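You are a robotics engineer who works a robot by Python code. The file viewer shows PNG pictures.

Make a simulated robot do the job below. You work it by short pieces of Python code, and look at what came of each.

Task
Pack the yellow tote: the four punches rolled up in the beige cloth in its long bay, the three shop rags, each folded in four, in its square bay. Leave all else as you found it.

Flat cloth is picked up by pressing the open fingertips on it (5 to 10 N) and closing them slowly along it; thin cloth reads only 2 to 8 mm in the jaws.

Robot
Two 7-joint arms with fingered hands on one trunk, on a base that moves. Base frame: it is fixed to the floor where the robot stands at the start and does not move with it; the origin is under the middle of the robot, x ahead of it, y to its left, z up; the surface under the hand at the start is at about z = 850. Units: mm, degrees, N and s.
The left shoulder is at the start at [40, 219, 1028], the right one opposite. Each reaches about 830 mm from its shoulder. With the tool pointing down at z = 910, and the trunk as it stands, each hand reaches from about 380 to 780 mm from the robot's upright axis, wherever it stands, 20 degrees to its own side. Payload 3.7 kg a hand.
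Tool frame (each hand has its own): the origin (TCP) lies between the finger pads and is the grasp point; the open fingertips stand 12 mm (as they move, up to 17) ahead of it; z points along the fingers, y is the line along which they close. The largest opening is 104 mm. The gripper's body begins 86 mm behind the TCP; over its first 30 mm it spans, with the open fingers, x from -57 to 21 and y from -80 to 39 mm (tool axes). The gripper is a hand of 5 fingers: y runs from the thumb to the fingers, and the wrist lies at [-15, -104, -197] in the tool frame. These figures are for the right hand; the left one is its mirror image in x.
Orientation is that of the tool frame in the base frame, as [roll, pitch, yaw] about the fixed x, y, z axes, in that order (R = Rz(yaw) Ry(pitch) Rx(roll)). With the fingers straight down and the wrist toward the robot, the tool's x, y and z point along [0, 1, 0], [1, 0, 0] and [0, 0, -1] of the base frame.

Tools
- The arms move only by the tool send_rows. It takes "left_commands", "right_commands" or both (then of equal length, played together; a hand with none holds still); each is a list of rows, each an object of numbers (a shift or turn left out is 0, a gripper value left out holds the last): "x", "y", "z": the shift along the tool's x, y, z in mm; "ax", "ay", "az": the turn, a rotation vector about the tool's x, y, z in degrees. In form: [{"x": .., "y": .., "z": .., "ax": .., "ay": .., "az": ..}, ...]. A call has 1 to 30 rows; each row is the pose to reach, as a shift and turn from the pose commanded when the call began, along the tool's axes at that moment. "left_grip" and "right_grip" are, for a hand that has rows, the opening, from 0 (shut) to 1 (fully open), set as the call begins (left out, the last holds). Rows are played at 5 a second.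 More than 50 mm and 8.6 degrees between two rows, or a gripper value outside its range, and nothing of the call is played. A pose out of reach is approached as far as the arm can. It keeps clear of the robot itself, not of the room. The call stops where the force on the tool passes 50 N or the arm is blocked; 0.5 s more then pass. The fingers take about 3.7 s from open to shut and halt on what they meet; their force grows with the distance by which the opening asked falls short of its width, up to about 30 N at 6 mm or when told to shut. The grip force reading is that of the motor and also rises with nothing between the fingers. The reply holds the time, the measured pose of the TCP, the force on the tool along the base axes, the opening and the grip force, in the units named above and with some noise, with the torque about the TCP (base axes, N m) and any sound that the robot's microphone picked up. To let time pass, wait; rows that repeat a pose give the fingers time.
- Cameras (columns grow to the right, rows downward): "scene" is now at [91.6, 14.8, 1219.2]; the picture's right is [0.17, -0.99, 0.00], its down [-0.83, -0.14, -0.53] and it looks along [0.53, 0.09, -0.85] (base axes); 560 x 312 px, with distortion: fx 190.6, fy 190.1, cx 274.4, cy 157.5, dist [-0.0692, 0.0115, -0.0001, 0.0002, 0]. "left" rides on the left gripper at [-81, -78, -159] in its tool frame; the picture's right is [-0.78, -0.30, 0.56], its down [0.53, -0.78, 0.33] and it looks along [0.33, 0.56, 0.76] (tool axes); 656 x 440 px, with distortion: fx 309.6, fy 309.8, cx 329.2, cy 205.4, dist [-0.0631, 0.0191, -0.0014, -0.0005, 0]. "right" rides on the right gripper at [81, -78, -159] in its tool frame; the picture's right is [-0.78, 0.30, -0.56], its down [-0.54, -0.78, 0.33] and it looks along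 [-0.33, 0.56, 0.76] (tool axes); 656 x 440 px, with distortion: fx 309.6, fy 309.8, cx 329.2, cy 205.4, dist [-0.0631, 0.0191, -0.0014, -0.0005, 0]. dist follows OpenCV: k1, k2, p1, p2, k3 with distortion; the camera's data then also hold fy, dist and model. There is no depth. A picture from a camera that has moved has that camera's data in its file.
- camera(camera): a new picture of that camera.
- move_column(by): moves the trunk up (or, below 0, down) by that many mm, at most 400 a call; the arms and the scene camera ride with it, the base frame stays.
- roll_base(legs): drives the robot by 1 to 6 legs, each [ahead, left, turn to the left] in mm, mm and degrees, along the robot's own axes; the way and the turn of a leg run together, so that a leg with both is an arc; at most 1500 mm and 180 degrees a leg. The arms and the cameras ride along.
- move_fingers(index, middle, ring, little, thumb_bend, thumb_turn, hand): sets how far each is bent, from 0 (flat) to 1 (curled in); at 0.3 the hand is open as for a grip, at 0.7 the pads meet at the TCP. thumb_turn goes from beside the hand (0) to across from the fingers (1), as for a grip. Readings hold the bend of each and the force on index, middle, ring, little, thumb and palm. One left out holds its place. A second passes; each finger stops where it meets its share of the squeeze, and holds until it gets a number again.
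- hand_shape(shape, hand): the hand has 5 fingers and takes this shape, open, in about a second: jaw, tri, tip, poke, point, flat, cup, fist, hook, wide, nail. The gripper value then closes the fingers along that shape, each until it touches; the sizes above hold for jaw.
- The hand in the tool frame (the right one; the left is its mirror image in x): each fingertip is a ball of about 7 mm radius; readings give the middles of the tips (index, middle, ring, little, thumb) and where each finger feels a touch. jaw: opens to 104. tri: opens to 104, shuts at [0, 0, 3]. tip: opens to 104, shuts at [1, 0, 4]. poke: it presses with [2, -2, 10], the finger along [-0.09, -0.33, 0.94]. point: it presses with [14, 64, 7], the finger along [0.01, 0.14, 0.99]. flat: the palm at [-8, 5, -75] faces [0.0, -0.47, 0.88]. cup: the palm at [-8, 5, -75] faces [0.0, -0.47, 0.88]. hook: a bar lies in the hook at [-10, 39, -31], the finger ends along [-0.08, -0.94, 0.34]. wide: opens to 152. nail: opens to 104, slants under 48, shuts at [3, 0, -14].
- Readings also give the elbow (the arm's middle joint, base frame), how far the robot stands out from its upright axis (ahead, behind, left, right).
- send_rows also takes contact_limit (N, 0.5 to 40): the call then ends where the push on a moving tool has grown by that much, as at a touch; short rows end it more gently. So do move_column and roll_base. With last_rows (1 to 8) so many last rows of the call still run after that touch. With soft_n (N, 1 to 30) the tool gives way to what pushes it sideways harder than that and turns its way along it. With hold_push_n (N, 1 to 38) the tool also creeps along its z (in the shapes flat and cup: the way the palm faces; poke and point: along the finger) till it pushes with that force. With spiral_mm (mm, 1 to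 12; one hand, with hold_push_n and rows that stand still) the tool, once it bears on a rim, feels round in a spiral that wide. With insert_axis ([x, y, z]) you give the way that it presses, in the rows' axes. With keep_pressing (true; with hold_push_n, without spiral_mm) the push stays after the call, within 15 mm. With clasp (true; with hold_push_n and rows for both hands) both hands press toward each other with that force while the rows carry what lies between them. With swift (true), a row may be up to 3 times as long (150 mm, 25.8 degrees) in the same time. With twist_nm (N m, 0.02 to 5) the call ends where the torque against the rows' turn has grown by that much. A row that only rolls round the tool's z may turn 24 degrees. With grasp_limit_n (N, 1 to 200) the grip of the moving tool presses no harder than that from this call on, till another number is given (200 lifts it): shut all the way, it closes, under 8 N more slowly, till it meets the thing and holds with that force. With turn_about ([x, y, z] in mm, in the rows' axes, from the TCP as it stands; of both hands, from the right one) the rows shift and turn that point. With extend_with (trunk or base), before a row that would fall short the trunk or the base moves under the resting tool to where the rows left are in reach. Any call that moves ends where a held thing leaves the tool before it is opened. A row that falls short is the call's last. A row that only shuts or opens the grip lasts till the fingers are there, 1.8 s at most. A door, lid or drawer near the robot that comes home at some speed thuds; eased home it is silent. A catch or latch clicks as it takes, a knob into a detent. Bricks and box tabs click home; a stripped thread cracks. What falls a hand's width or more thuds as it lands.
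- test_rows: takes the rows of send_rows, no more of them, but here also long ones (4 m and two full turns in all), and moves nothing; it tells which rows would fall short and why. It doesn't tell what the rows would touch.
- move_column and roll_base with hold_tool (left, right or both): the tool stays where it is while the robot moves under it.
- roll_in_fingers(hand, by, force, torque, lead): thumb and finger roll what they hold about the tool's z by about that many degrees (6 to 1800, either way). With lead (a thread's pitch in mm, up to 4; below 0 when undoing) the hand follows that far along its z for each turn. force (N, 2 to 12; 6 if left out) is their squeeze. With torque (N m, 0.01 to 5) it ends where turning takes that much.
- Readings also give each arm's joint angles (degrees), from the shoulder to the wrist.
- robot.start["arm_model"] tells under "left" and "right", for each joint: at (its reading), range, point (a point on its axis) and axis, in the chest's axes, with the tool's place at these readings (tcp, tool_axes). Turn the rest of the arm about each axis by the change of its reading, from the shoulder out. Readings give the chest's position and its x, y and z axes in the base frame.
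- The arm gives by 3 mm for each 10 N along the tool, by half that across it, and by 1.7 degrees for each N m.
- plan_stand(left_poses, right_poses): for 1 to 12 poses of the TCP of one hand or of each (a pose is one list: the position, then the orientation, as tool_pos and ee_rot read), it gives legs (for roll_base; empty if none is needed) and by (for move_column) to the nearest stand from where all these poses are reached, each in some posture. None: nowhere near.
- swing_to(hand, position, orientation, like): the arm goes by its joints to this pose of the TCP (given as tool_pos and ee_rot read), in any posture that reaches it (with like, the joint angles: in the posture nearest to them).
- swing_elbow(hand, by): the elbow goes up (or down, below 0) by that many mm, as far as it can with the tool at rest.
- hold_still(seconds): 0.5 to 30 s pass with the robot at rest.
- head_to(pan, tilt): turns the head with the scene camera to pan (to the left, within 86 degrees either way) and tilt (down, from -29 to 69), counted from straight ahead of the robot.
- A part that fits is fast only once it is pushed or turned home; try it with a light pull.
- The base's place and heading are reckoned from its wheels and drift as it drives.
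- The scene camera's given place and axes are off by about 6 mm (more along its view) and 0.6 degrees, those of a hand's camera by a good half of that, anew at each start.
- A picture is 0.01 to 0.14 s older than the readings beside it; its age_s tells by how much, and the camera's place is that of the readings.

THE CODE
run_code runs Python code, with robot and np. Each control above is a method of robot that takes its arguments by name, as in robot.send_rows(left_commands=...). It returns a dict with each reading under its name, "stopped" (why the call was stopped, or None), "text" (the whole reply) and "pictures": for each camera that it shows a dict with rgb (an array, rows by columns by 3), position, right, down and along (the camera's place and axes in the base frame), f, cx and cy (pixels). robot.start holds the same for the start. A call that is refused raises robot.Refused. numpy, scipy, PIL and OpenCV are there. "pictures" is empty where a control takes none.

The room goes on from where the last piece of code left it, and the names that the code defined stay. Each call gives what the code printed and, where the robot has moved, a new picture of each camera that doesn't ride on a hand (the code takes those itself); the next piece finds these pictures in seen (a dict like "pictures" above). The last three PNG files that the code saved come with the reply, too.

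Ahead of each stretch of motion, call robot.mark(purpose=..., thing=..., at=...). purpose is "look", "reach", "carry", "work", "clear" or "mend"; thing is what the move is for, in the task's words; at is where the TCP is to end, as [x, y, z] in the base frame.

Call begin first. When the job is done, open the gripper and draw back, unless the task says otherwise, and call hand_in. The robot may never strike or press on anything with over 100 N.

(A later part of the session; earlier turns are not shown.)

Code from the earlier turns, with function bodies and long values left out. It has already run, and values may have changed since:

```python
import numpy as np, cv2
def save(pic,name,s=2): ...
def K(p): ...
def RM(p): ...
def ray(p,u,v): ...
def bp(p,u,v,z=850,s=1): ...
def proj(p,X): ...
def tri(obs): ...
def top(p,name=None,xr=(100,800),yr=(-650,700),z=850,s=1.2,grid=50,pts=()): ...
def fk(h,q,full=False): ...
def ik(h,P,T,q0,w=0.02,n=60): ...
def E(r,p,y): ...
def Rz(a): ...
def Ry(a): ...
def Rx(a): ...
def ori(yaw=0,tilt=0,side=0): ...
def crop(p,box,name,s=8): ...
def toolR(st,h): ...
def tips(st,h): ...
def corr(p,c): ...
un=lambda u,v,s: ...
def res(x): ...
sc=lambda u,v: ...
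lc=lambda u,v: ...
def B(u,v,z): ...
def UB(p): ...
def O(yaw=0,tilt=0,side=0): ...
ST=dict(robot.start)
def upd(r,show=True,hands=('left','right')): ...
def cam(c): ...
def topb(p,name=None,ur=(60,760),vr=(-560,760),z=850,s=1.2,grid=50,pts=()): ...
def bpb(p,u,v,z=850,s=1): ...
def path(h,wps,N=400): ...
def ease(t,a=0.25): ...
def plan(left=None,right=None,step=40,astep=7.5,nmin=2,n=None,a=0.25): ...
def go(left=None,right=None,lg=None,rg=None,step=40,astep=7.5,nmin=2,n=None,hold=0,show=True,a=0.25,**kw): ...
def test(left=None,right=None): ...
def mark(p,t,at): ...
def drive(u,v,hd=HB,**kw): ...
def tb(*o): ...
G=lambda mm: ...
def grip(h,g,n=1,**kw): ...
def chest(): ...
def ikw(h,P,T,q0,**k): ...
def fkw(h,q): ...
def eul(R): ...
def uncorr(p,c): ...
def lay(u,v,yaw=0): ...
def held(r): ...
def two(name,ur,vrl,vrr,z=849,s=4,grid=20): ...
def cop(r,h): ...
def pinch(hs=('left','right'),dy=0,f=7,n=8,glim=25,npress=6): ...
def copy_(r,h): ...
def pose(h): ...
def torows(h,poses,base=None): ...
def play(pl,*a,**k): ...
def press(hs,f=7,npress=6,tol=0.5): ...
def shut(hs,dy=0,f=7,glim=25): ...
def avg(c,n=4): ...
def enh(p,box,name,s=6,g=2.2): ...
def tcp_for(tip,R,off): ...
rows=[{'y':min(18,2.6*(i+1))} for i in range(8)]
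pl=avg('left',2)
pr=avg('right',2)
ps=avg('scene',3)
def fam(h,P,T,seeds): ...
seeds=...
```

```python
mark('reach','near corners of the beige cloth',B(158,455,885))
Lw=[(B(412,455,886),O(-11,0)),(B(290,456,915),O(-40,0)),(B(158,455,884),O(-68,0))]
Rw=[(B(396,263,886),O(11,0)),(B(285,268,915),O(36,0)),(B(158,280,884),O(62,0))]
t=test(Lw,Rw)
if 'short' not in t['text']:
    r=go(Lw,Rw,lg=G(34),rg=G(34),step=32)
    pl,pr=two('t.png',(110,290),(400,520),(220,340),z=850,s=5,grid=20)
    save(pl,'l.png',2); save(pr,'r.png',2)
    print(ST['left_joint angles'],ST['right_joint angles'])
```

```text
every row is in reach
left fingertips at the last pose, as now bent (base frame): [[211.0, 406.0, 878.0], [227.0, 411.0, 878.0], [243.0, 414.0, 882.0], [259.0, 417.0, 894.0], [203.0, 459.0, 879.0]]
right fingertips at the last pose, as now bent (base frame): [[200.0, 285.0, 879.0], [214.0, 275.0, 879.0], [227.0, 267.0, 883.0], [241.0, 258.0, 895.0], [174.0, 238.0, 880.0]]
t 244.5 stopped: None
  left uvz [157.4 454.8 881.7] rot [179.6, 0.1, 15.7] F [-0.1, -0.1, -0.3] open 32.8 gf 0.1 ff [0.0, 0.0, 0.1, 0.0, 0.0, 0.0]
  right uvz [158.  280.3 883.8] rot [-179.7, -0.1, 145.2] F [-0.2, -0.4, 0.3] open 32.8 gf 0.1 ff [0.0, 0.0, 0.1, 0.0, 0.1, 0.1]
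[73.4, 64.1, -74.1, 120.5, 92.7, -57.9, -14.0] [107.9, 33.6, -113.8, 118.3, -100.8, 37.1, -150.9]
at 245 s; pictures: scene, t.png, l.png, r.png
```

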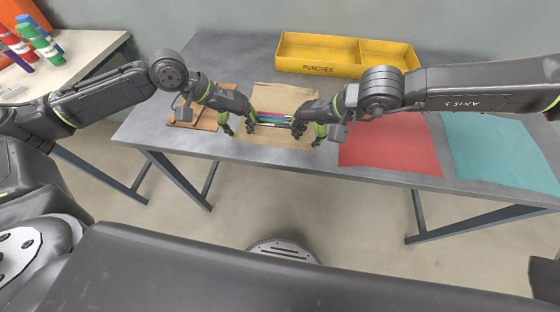

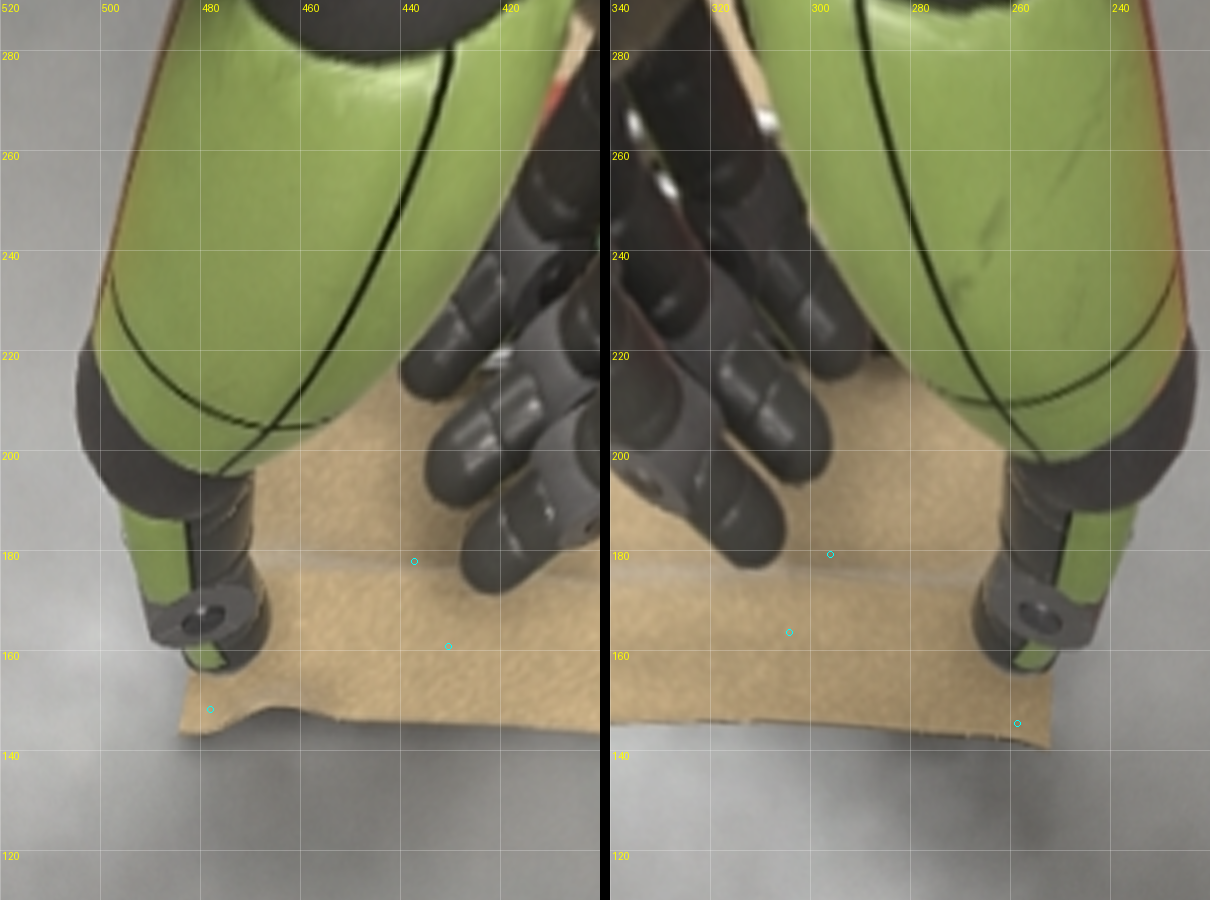

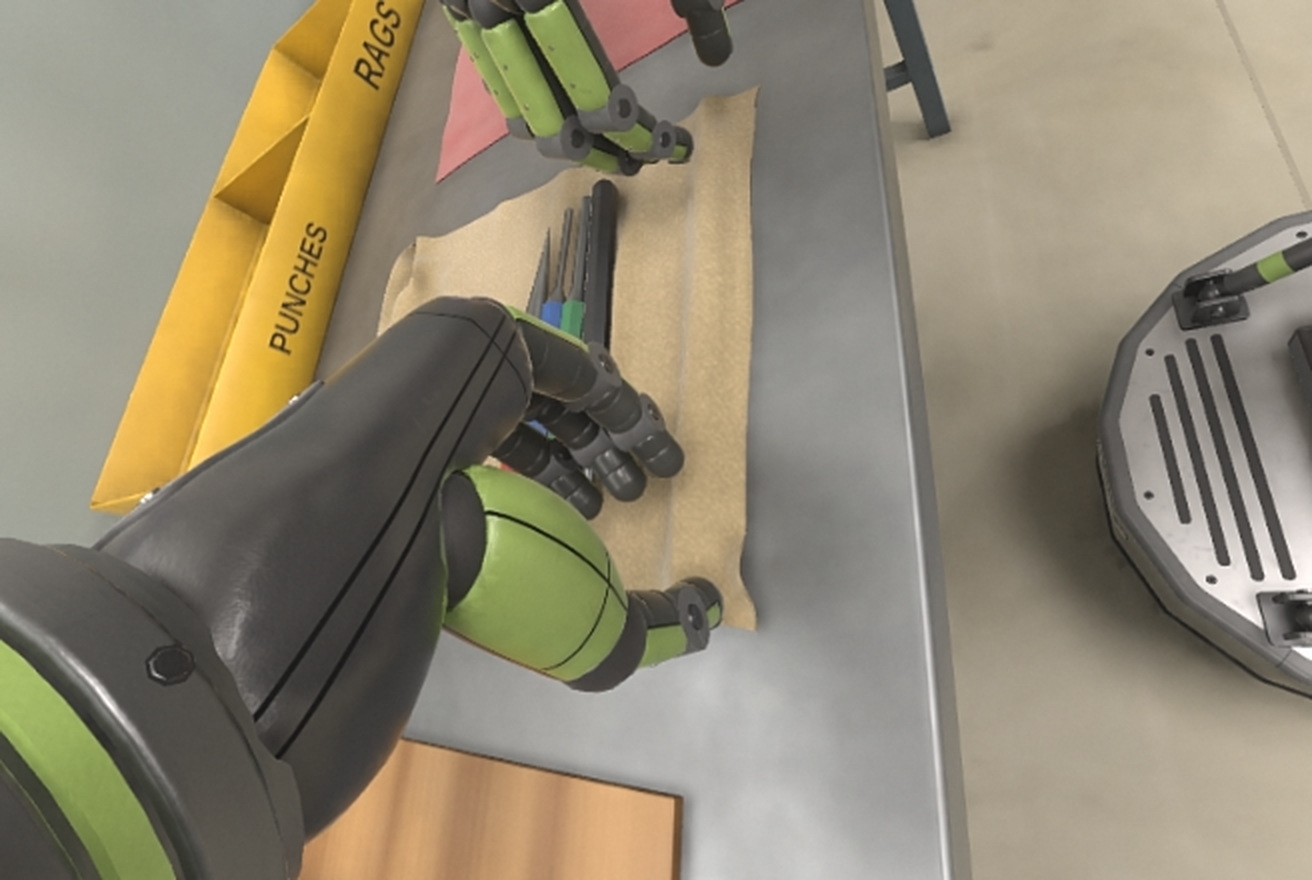

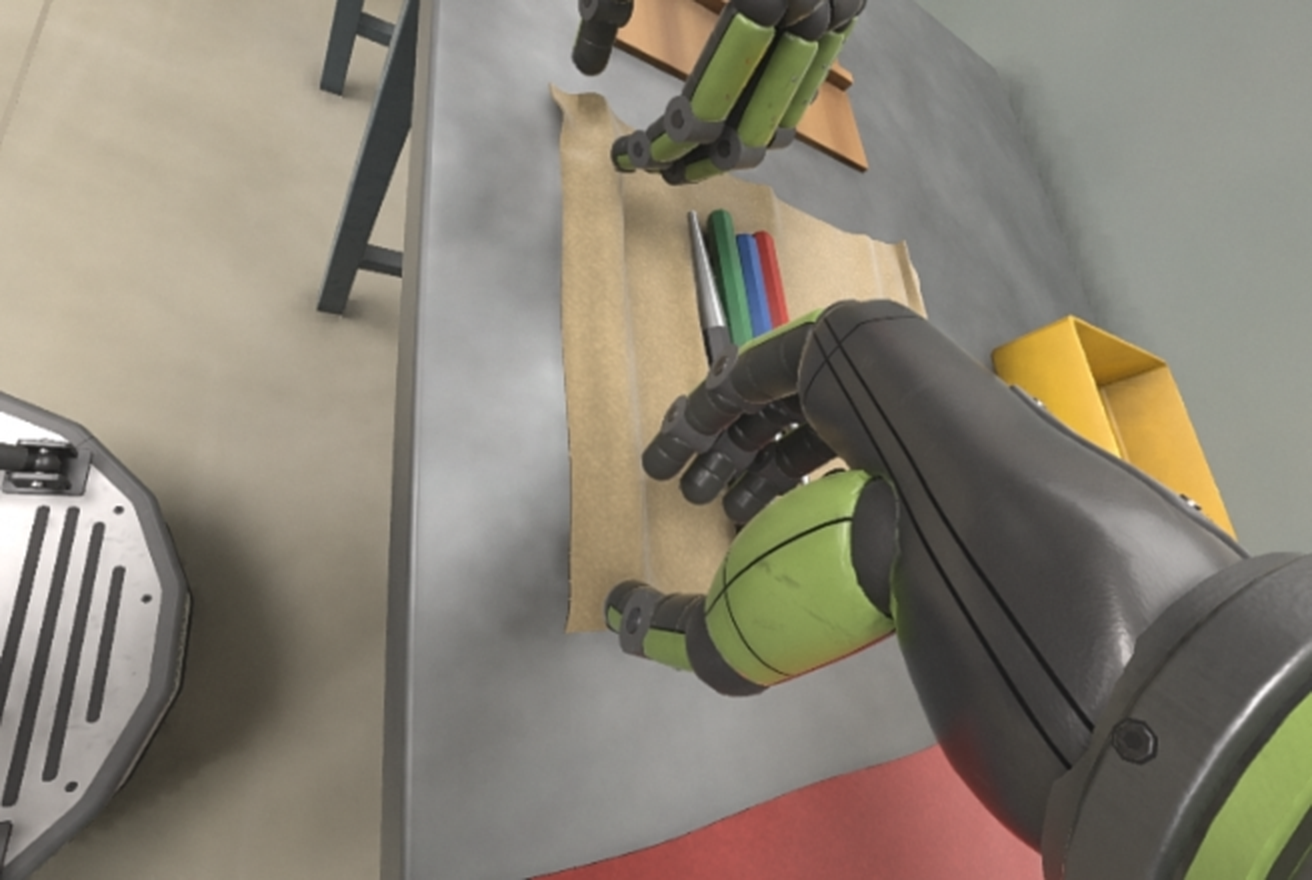

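```python
mark('reach','near corners of the beige cloth',B(156,454,860))
r=go([(B(155.5,454,863),O(-77,0))],[(B(158.5,281,863),O(66,0))],step=10)
r=press(('left','right'))
r=shut(('left','right'),dy=16)
pl=avg('left',2); pr=avg('right',2)
enh(pl,(270,170,450,350),'a.png',5,1.5); enh(pr,(220,190,400,350),'b.png',5,1.5)
```

```text
t 245.6 stopped: None
  left uvz [156.2 453.  863.9] rot [-179.8, 0.0, 6.1] F [-0.1, -0.3, -0.1] open 32.8 gf 0.1 ff [0.0, 0.0, 0.0, 0.0, 0.0, 0.0]
  right uvz [158.5 280.9 862.3] rot [-179.9, -0.1, 149.3] F [-0.1, -0.5, -0.1] open 32.8 gf 0.0 ff [0.0, 0.1, 0.0, 0.0, 0.0, 0.0]
  press {'left': (np.float64(7.1), 16, [156.1, 453.0, 861.7]), 'right': (np.float64(5.9), -26, [158.8, 281.3, 859.7])}
  press {'left': (np.float64(7.0), 11, [156.0, 452.8, 862.0]), 'right': (np.float64(7.9), 17, [159.4, 281.9, 860.1])}
  press {'left': (np.float64(8.0), -25, [156.4, 453.2, 862.3]), 'right': (np.float64(8.3), -8, [158.4, 281.9, 860.3])}
  press {'left': (np.float64(6.9), 4, [156.4, 452.6, 861.6]), 'right': (np.float64(7.5), 6, [158.8, 282.2, 859.6])}
t 253.5 stopped: None
  left uvz [159.7 437.3 863. ] rot [179.8, -0.4, 6.0] F [0.7, -0.1, 7.9] open 0.0 gf 24.6 ff [0.0, 0.0, 0.0, 0.0, 0.0, 0.1]
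  right uvz [165.2 296.8 859.5] rot [-179.2, 0.0, 149.3] F [-1.5, 0.1, 5.6] open 0.0 gf 24.8 ff [0.1, 0.0, 0.1, 0.0, 0.0, 0.0]
   left [[-6.0, 6.2, 4.9], [8.1, 3.6, 5.4], [0.2, -4.5, 4.6]]
   right [[6.7, 1.5, 3.9], [-13.1, 1.5, 3.5], [-1.3, -7.5, 3.0]]
at 254 s; pictures: scene, a.png, b.png
```

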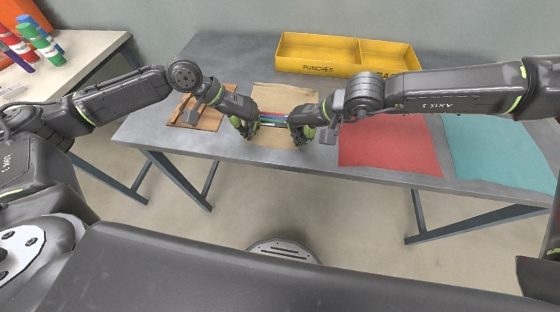

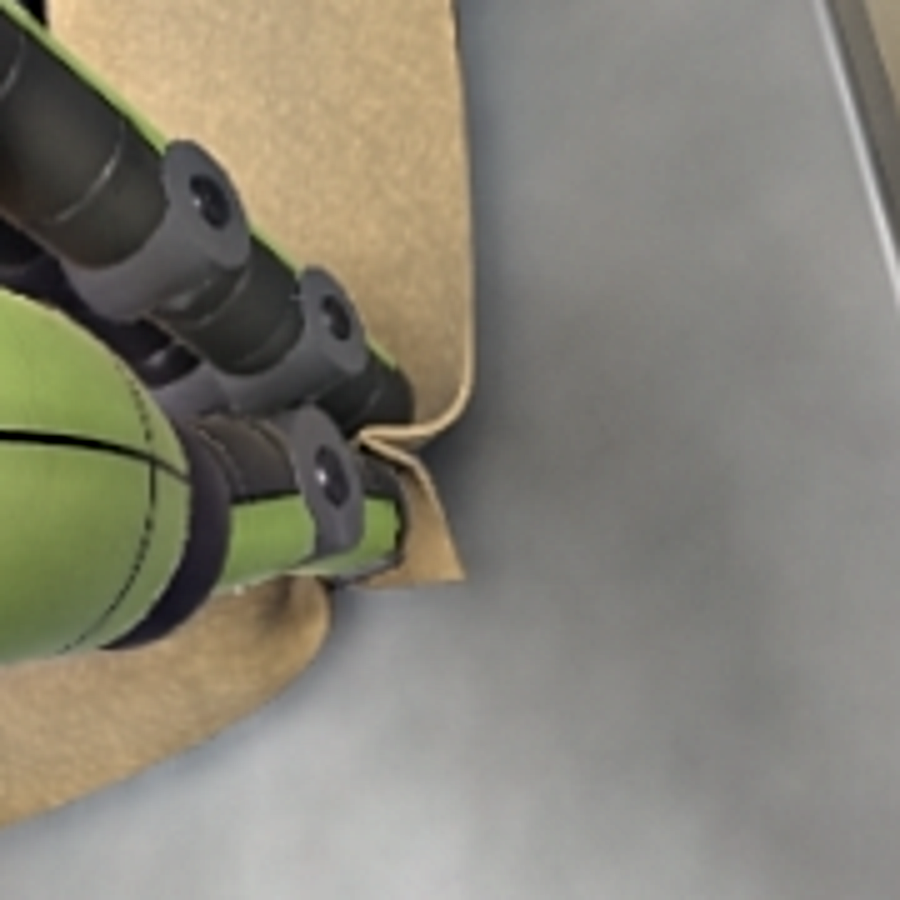

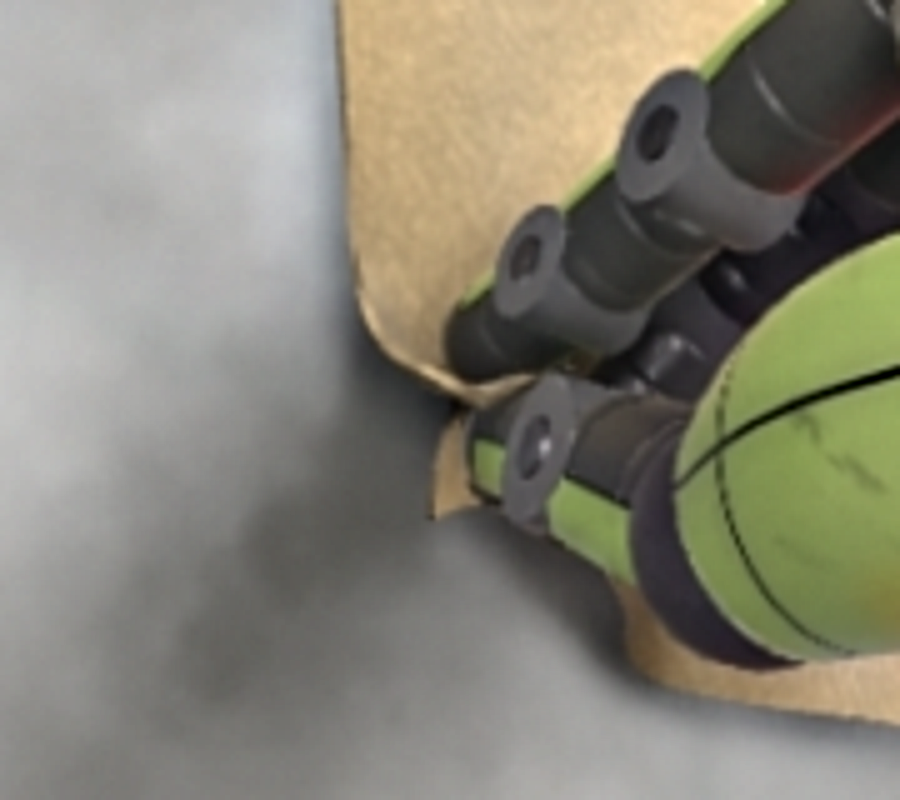

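```python
mark('work','near flap of the beige cloth',B(220,442,918))
Lw=[(B(166,438,880),O(-77,0)),(B(190,440,904),O(-77,0)),(B(218,442,918),O(-77,0))]
Rw=[(B(171,296,877),O(66,0)),(B(194,294,901),O(66,0)),(B(221,292,915),O(66,0))]
r=go(Lw,Rw,step=12)
for h in ('left','right'): print(h,[r[h+'_fingertips'][i] for i in (0,1,4)])
pl=avg('left',2); pr=avg('right',2); ps=avg('scene',3)
save(pl,'l.png',2); save(pr,'r.png',2); enh(ps,(225,70,340,165),'c.png',10,1.5)
```

```text
t 256.1 stopped: None
  left uvz [209.5 440.9 914.2] rot [-179.7, 0.4, 6.5] F [-0.9, -2.6, -0.6] open 0.0 gf 25.6 ff [0.0, 0.0, 0.0, 0.0, 0.0, 0.0]
  right uvz [209.7 291.7 911.4] rot [-179.7, 0.0, 149.3] F [0.3, 2.0, -0.3] open 0.0 gf 25.7 ff [0.1, 0.0, 0.0, 0.1, 0.1, 0.1]
left [[-7.1, 7.5, 5.0], [7.6, 4.1, 6.4], [0.2, -4.5, 4.6]]
right [[6.7, 1.5, 3.9], [-13.1, 1.5, 3.5], [-1.3, -7.5, 3.0]]
at 256 s; pictures: scene, l.png, r.png, c.png
```

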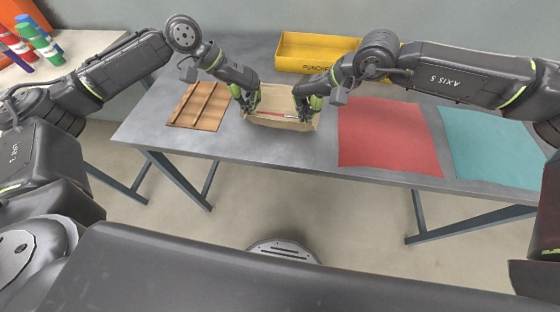

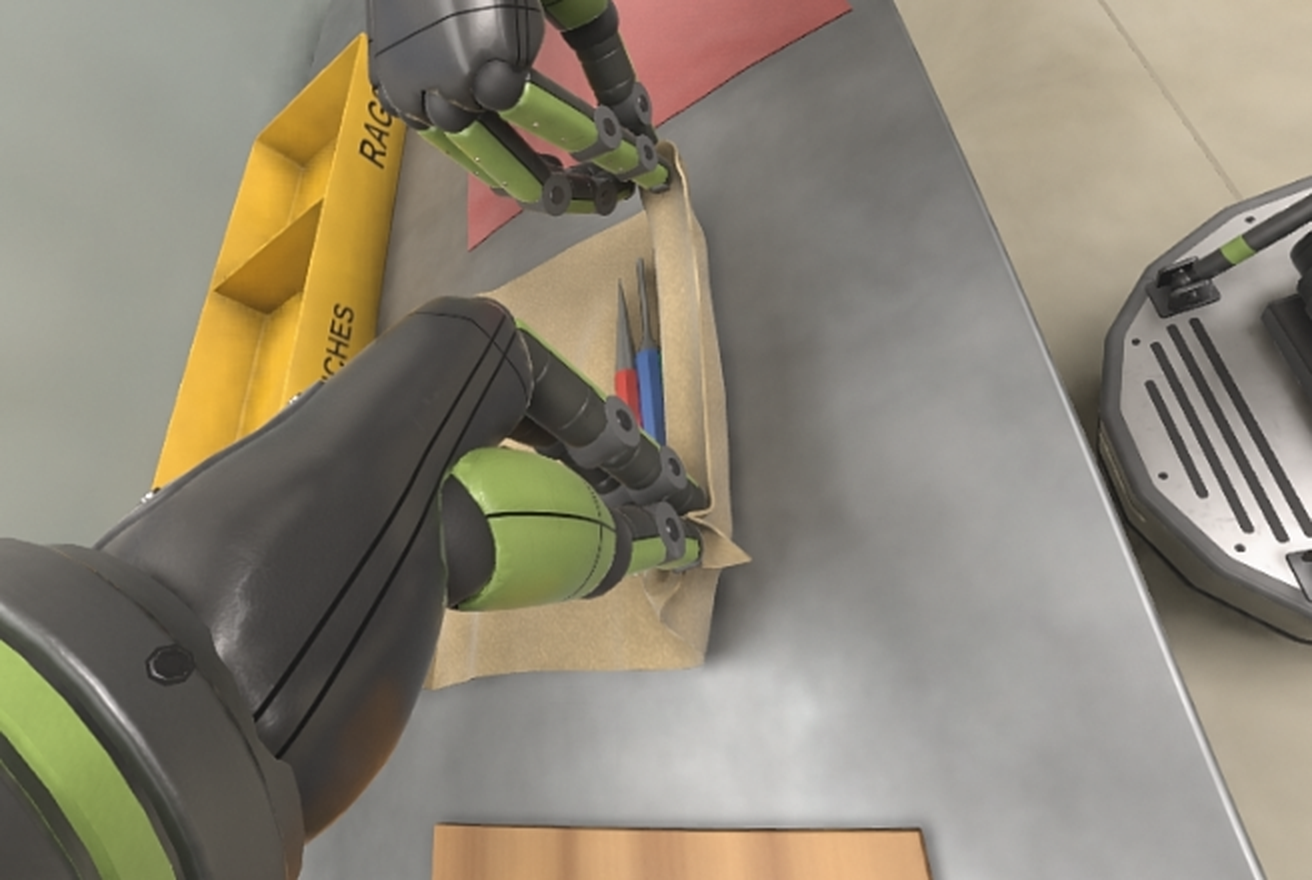

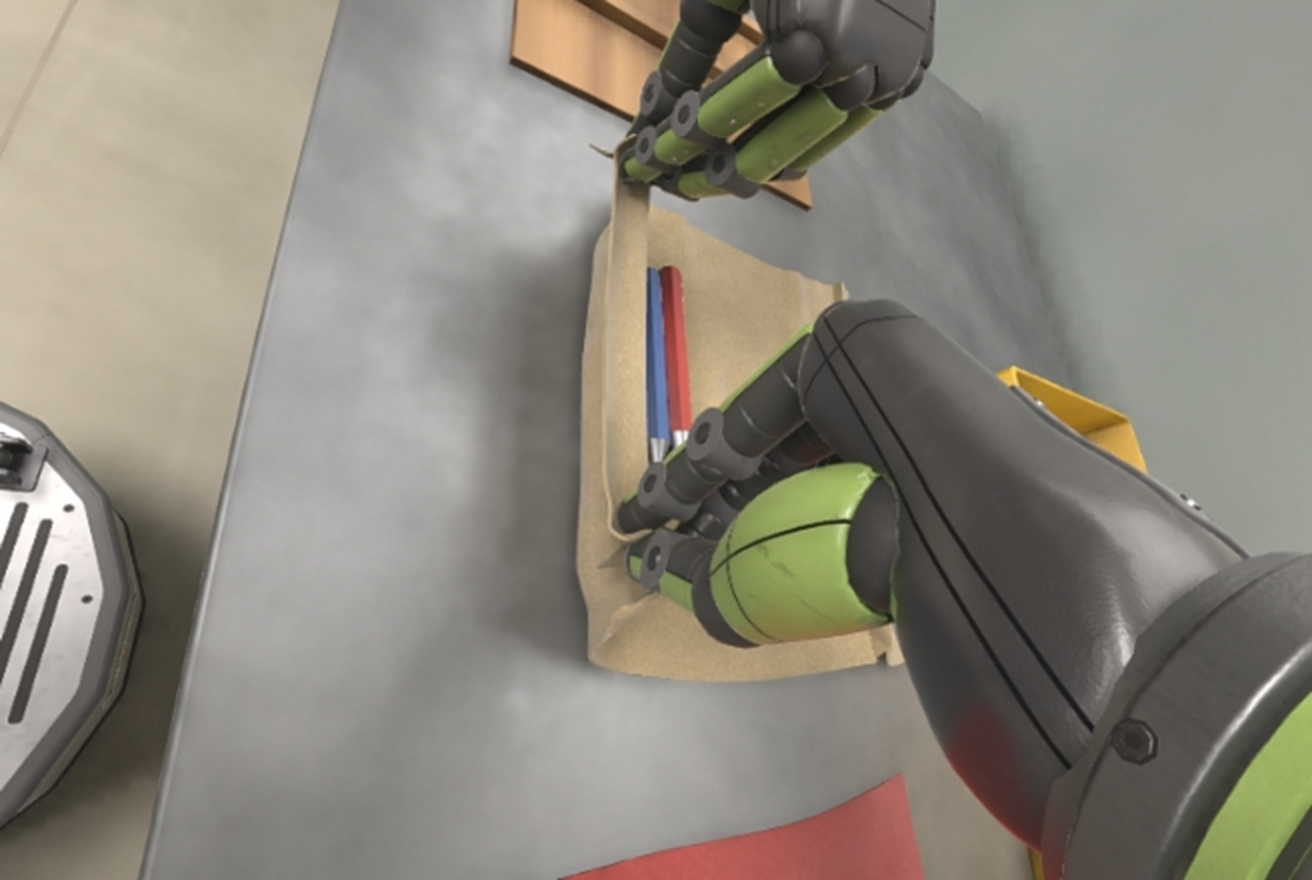

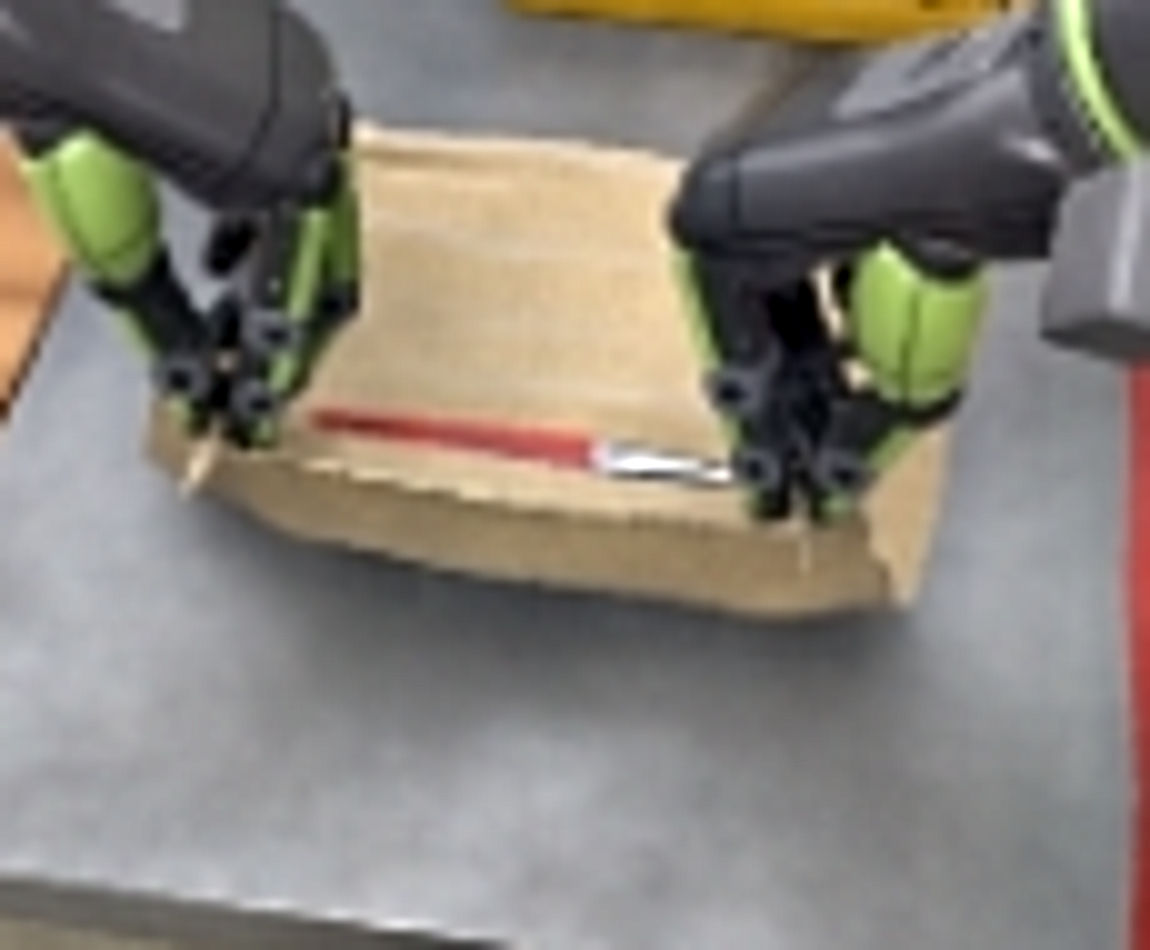

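```python
r=upd(robot.camera(camera='scene'))
mark('work','near flap of the beige cloth',B(250,439,883))
Lw=[(B(238,440,906),O(-77,0)),(B(251,439,884),O(-77,0))]
Rw=[(B(241,294,903),O(66,0)),(B(254,295,881),O(66,0))]
r=go(Lw,Rw,step=8,hold=1)
for h in ('left','right'): print(h,[r[h+'_fingertips'][i] for i in (0,1,4)])
pl=avg('left',2); pr=avg('right',2); ps=avg('scene',3)
save(pl,'l.png',2); save(pr,'r.png',2); enh(ps,(225,70,340,165),'c.png',10,1.5)
```

```text
t None stopped: None
t 257.0 stopped: None
  left uvz [215.4 441.  914. ] rot [-179.7, 0.3, 6.5] F [-0.8, -2.3, -0.6] open 0.0 gf 25.1 ff [0.0, 0.0, 0.0, 0.0, 0.0, 0.0]
  right uvz [210.1 292.4 910.6] rot [-179.7, 0.1, 149.3] F [0.2, 1.7, -0.2] open 0.0 gf 25.3 ff [0.0, 0.0, 0.0, 0.0, 0.1, 0.0]
left [[-7.1, 7.5, 5.0], [7.6, 4.1, 6.4], [0.2, -4.5, 4.6]]
right [[6.7, 1.5, 3.9], [-13.1, 1.5, 3.5], [-1.3, -7.5, 3.0]]
at 257 s; pictures: scene, l.png, r.png, c.png
```

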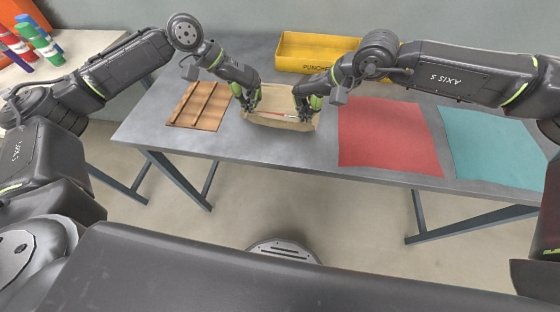

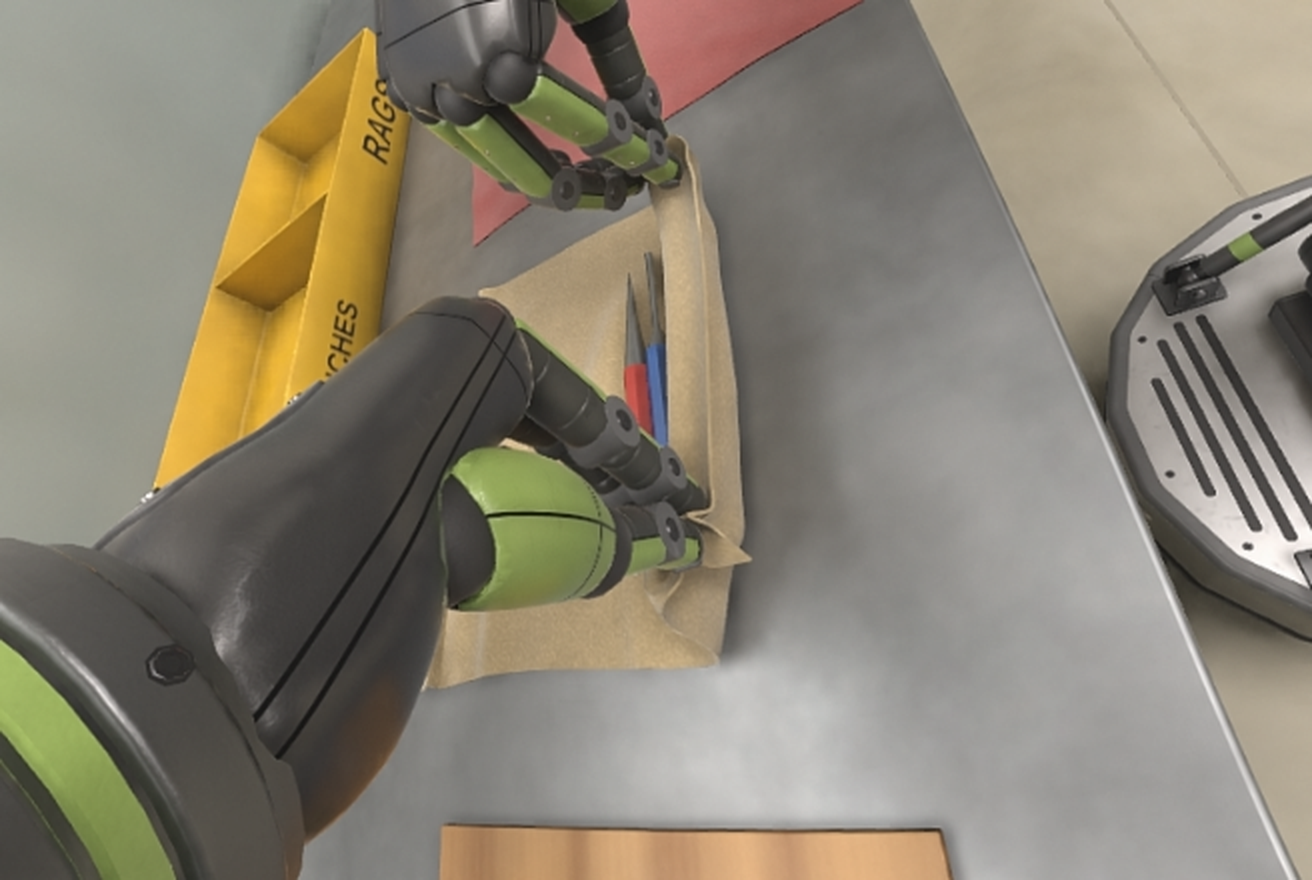

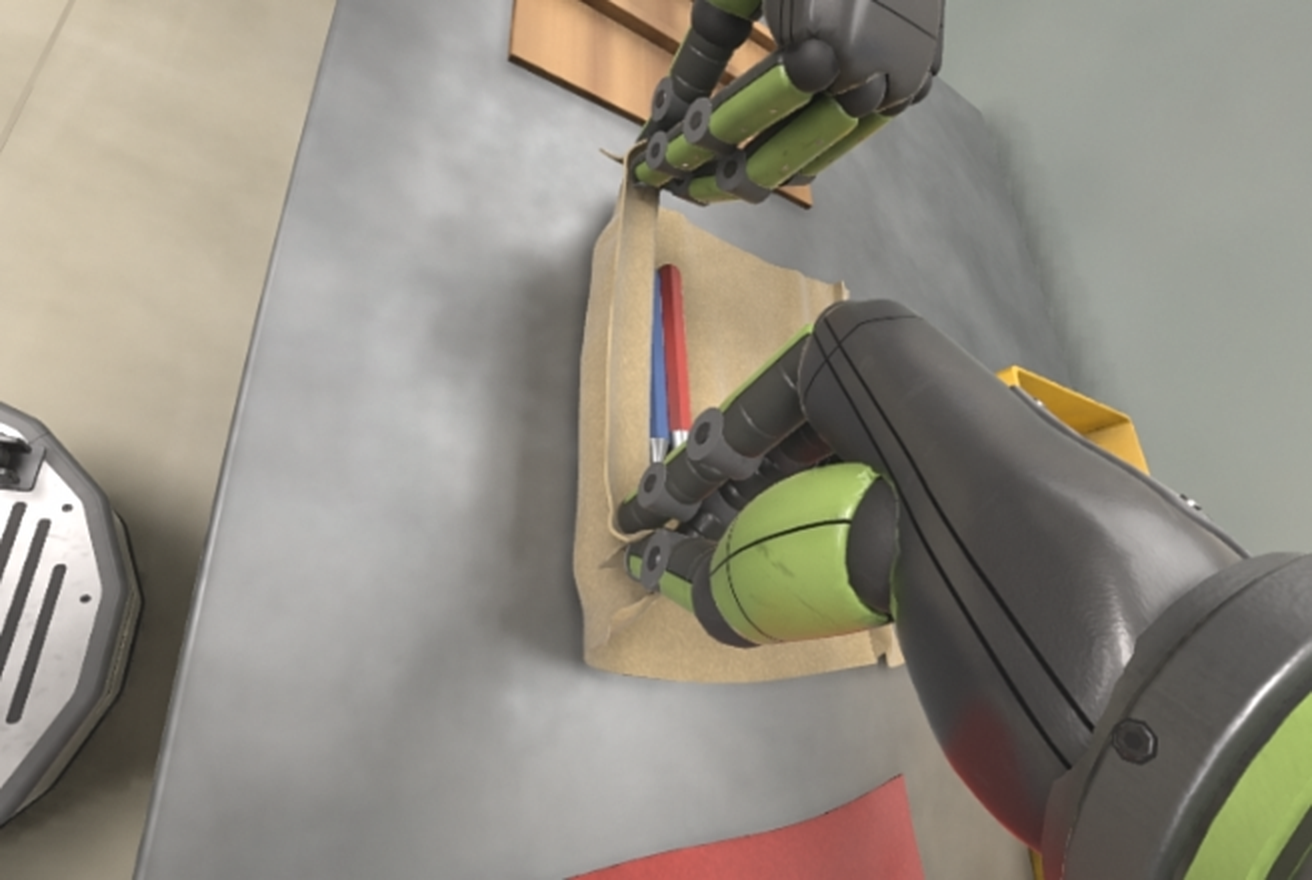

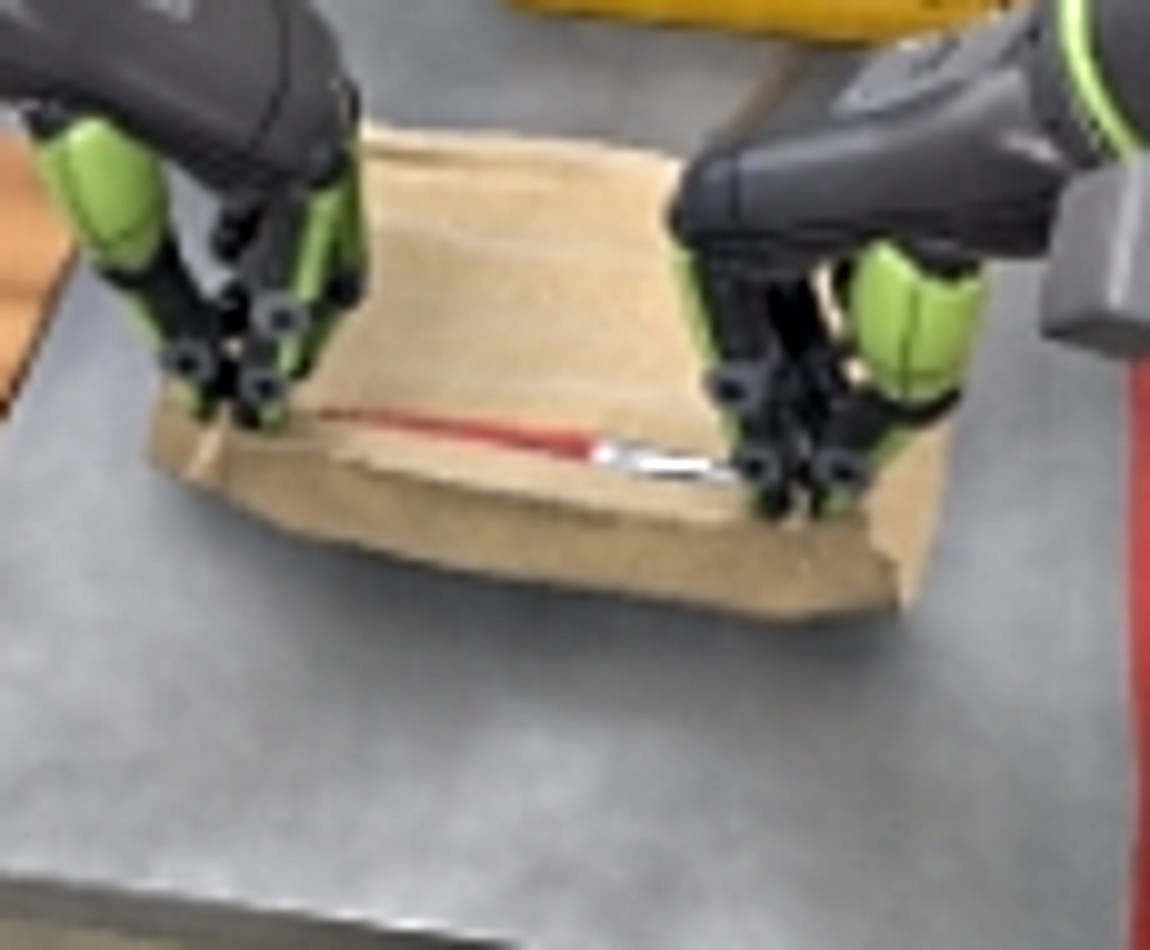

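```python
_upd0=upd
def upd(r,show=True,hands=('left','right')):
    _upd0(r,show,hands)
    for k in r:
        if 'out of reach' in k or 'stopped in' in k or 'sound' in k or 'heard' in k: print('  !!',k,':',r[k])
    return r
Lw=[(B(238,440,906),O(-72,0)),(B(251,439,884),O(-70,0))]
Rw=[(B(239,294,903),O(52,0)),(B(254,295,881),O(48,0))]
t=test(Lw,Rw)
if 'short' not in t['text']:
    r=go(Lw,Rw,step=8,hold=1)
    for h in ('left','right'): print(h,[r[h+'_fingertips'][i] for i in (0,1,4)],r[h+'_joint angles'])
    pl=avg('left',2); pr=avg('right',2); ps=avg('scene',3)
    save(pl,'l.png',2); save(pr,'r.png',2); enh(ps,(225,70,340,165),'c.png',10,1.5)
```

```text
every row is in reach
left fingertips at the last pose, as now bent (base frame): [[295.0, 399.0, 879.0], [309.0, 405.0, 878.0], [326.0, 414.0, 883.0], [343.0, 415.0, 896.0], [299.0, 412.0, 879.0]]
right fingertips at the last pose, as now bent (base frame): [[284.0, 269.0, 877.0], [298.0, 254.0, 877.0], [304.0, 242.0, 881.0], [316.0, 231.0, 893.0], [282.0, 257.0, 878.0]]
t 260.1 stopped: None
  left uvz [251.  439.4 883.4] rot [179.9, 0.0, 13.0] F [-0.8, -0.8, -0.1] open 0.0 gf 24.8 ff [0.1, 0.1, 0.0, 0.1, 0.1, 0.0]
  right uvz [254.2 294.8 881.2] rot [179.8, 0.2, 131.3] F [-0.4, 0.0, 0.1] open 0.0 gf 25.4 ff [0.1, 0.0, 0.0, 0.0, 0.0, 0.0]
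left [[-7.1, 7.5, 5.0], [7.6, 4.1, 6.4], [0.2, -4.5, 4.6]] [75.9, 49.6, -73.2, 97.3, 97.5, -63.2, -26.9]
right [[6.7, 1.5, 3.9], [-13.1, 1.5, 3.5], [-1.3, -7.5, 3.0]] [96.1, 27.9, -101.2, 100.1, -104.9, 47.5, -148.7]
at 260 s; pictures: scene, l.png, r.png, c.png
```

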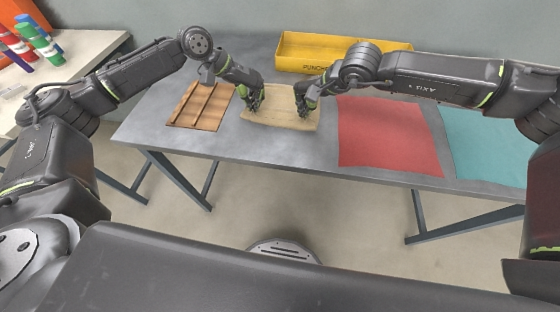

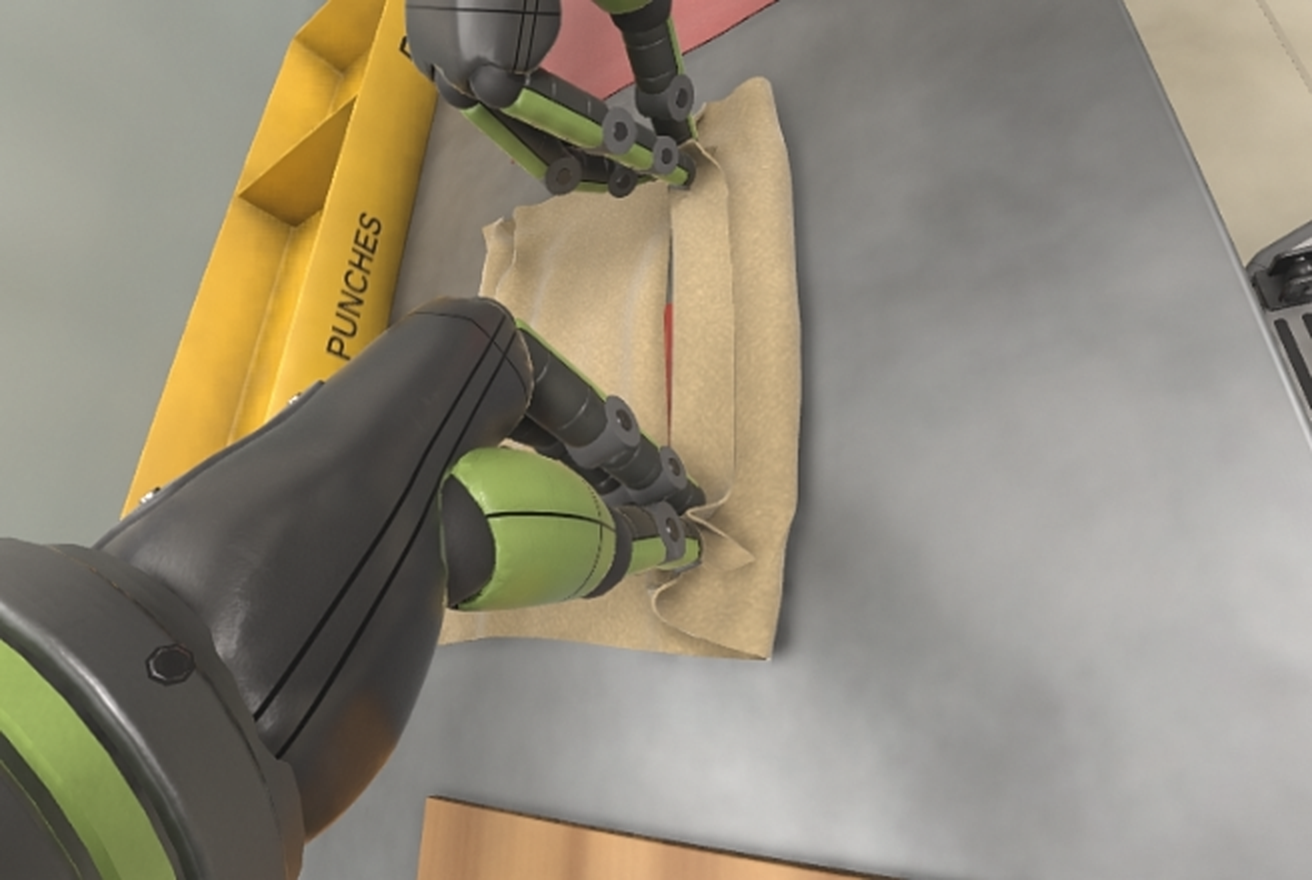

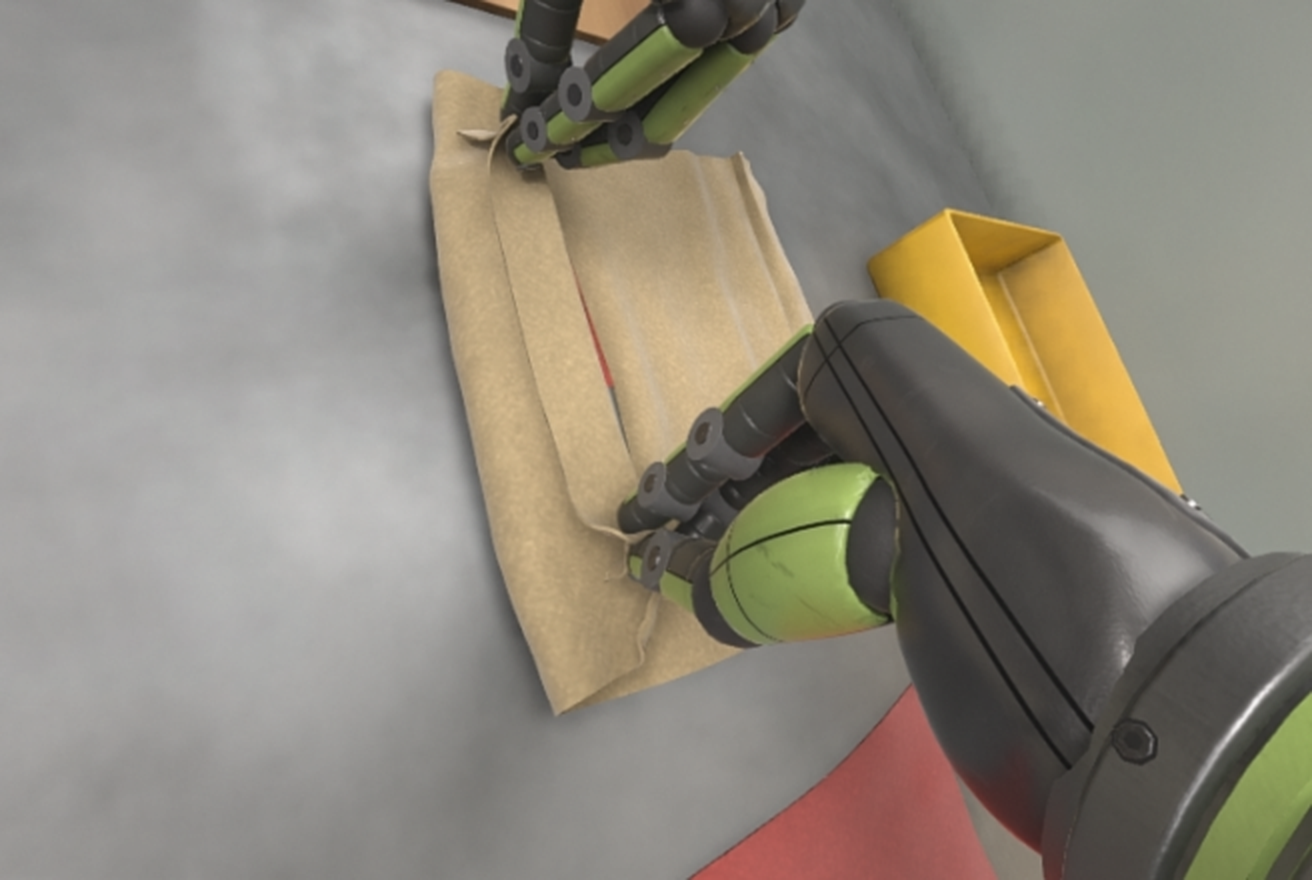

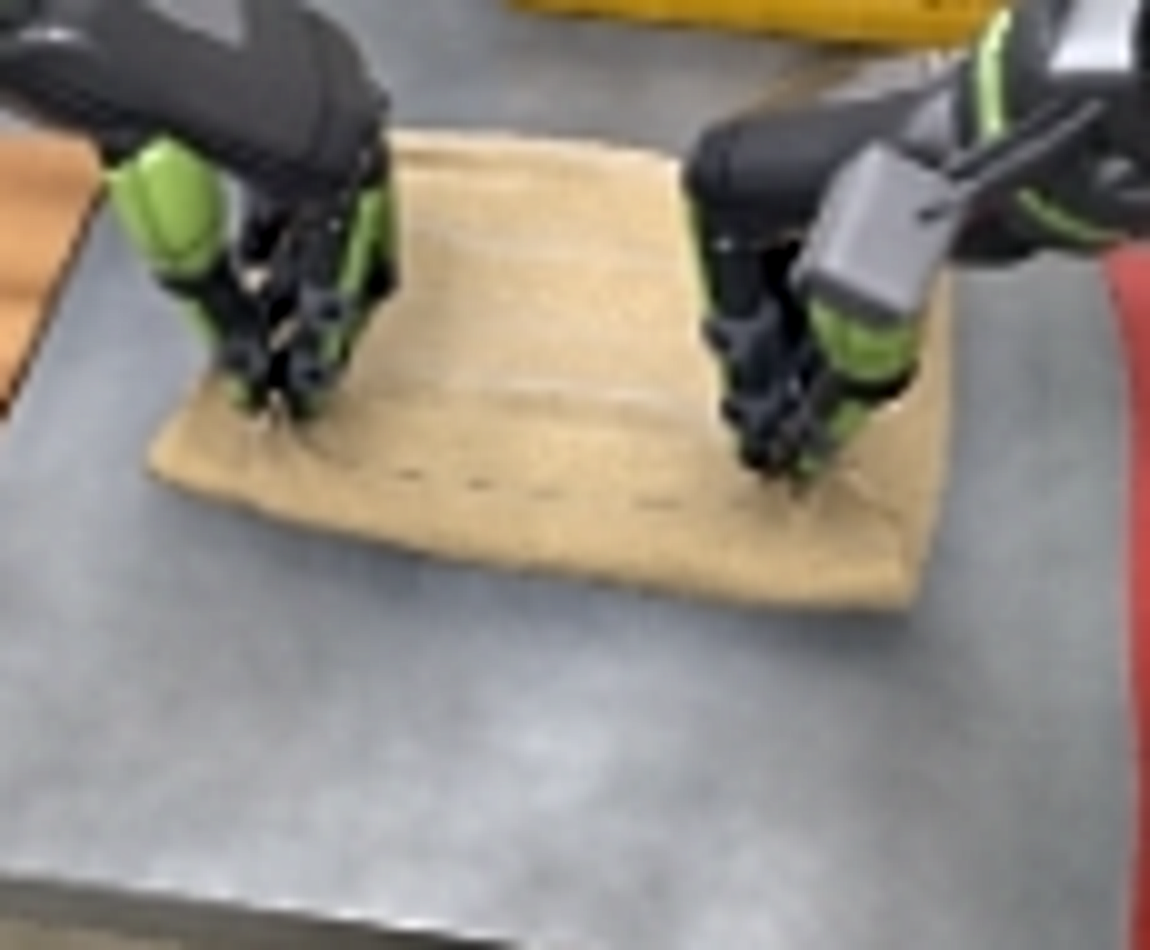

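```python
mark('clear','near flap of the beige cloth',B(246,445,892))
r=go([(B(251,447,886),O(-70,0)),(B(244,449,895),O(-66,0))],[(B(251,288,884),O(48,0)),(B(244,284,893),O(48,0))],lg=G(30),rg=G(30),n=7)
pl=avg('left',2); pr=avg('right',2); ps=avg('scene',3)
save(pl,'l.png',2); save(pr,'r.png',2); topb(pl,'t.png',ur=(180,340),vr=(230,500),z=866,s=4.5,grid=20)
```

```text
t 262.0 stopped: None
  left uvz [243.4 448.5 895. ] rot [-180.0, -0.1, 17.2] F [-0.1, -0.3, -0.5] open 29.1 gf 0.1 ff [0.1, 0.0, 0.1, 0.0, 0.1, 0.0]
  right uvz [245.  283.8 892.7] rot [179.9, -0.2, 131.2] F [-0.2, -0.2, 0.1] open 30.8 gf 0.0 ff [0.1, 0.0, 0.0, 0.0, 0.0, 0.0]
at 262 s; pictures: scene, l.png, r.png, t.png
```

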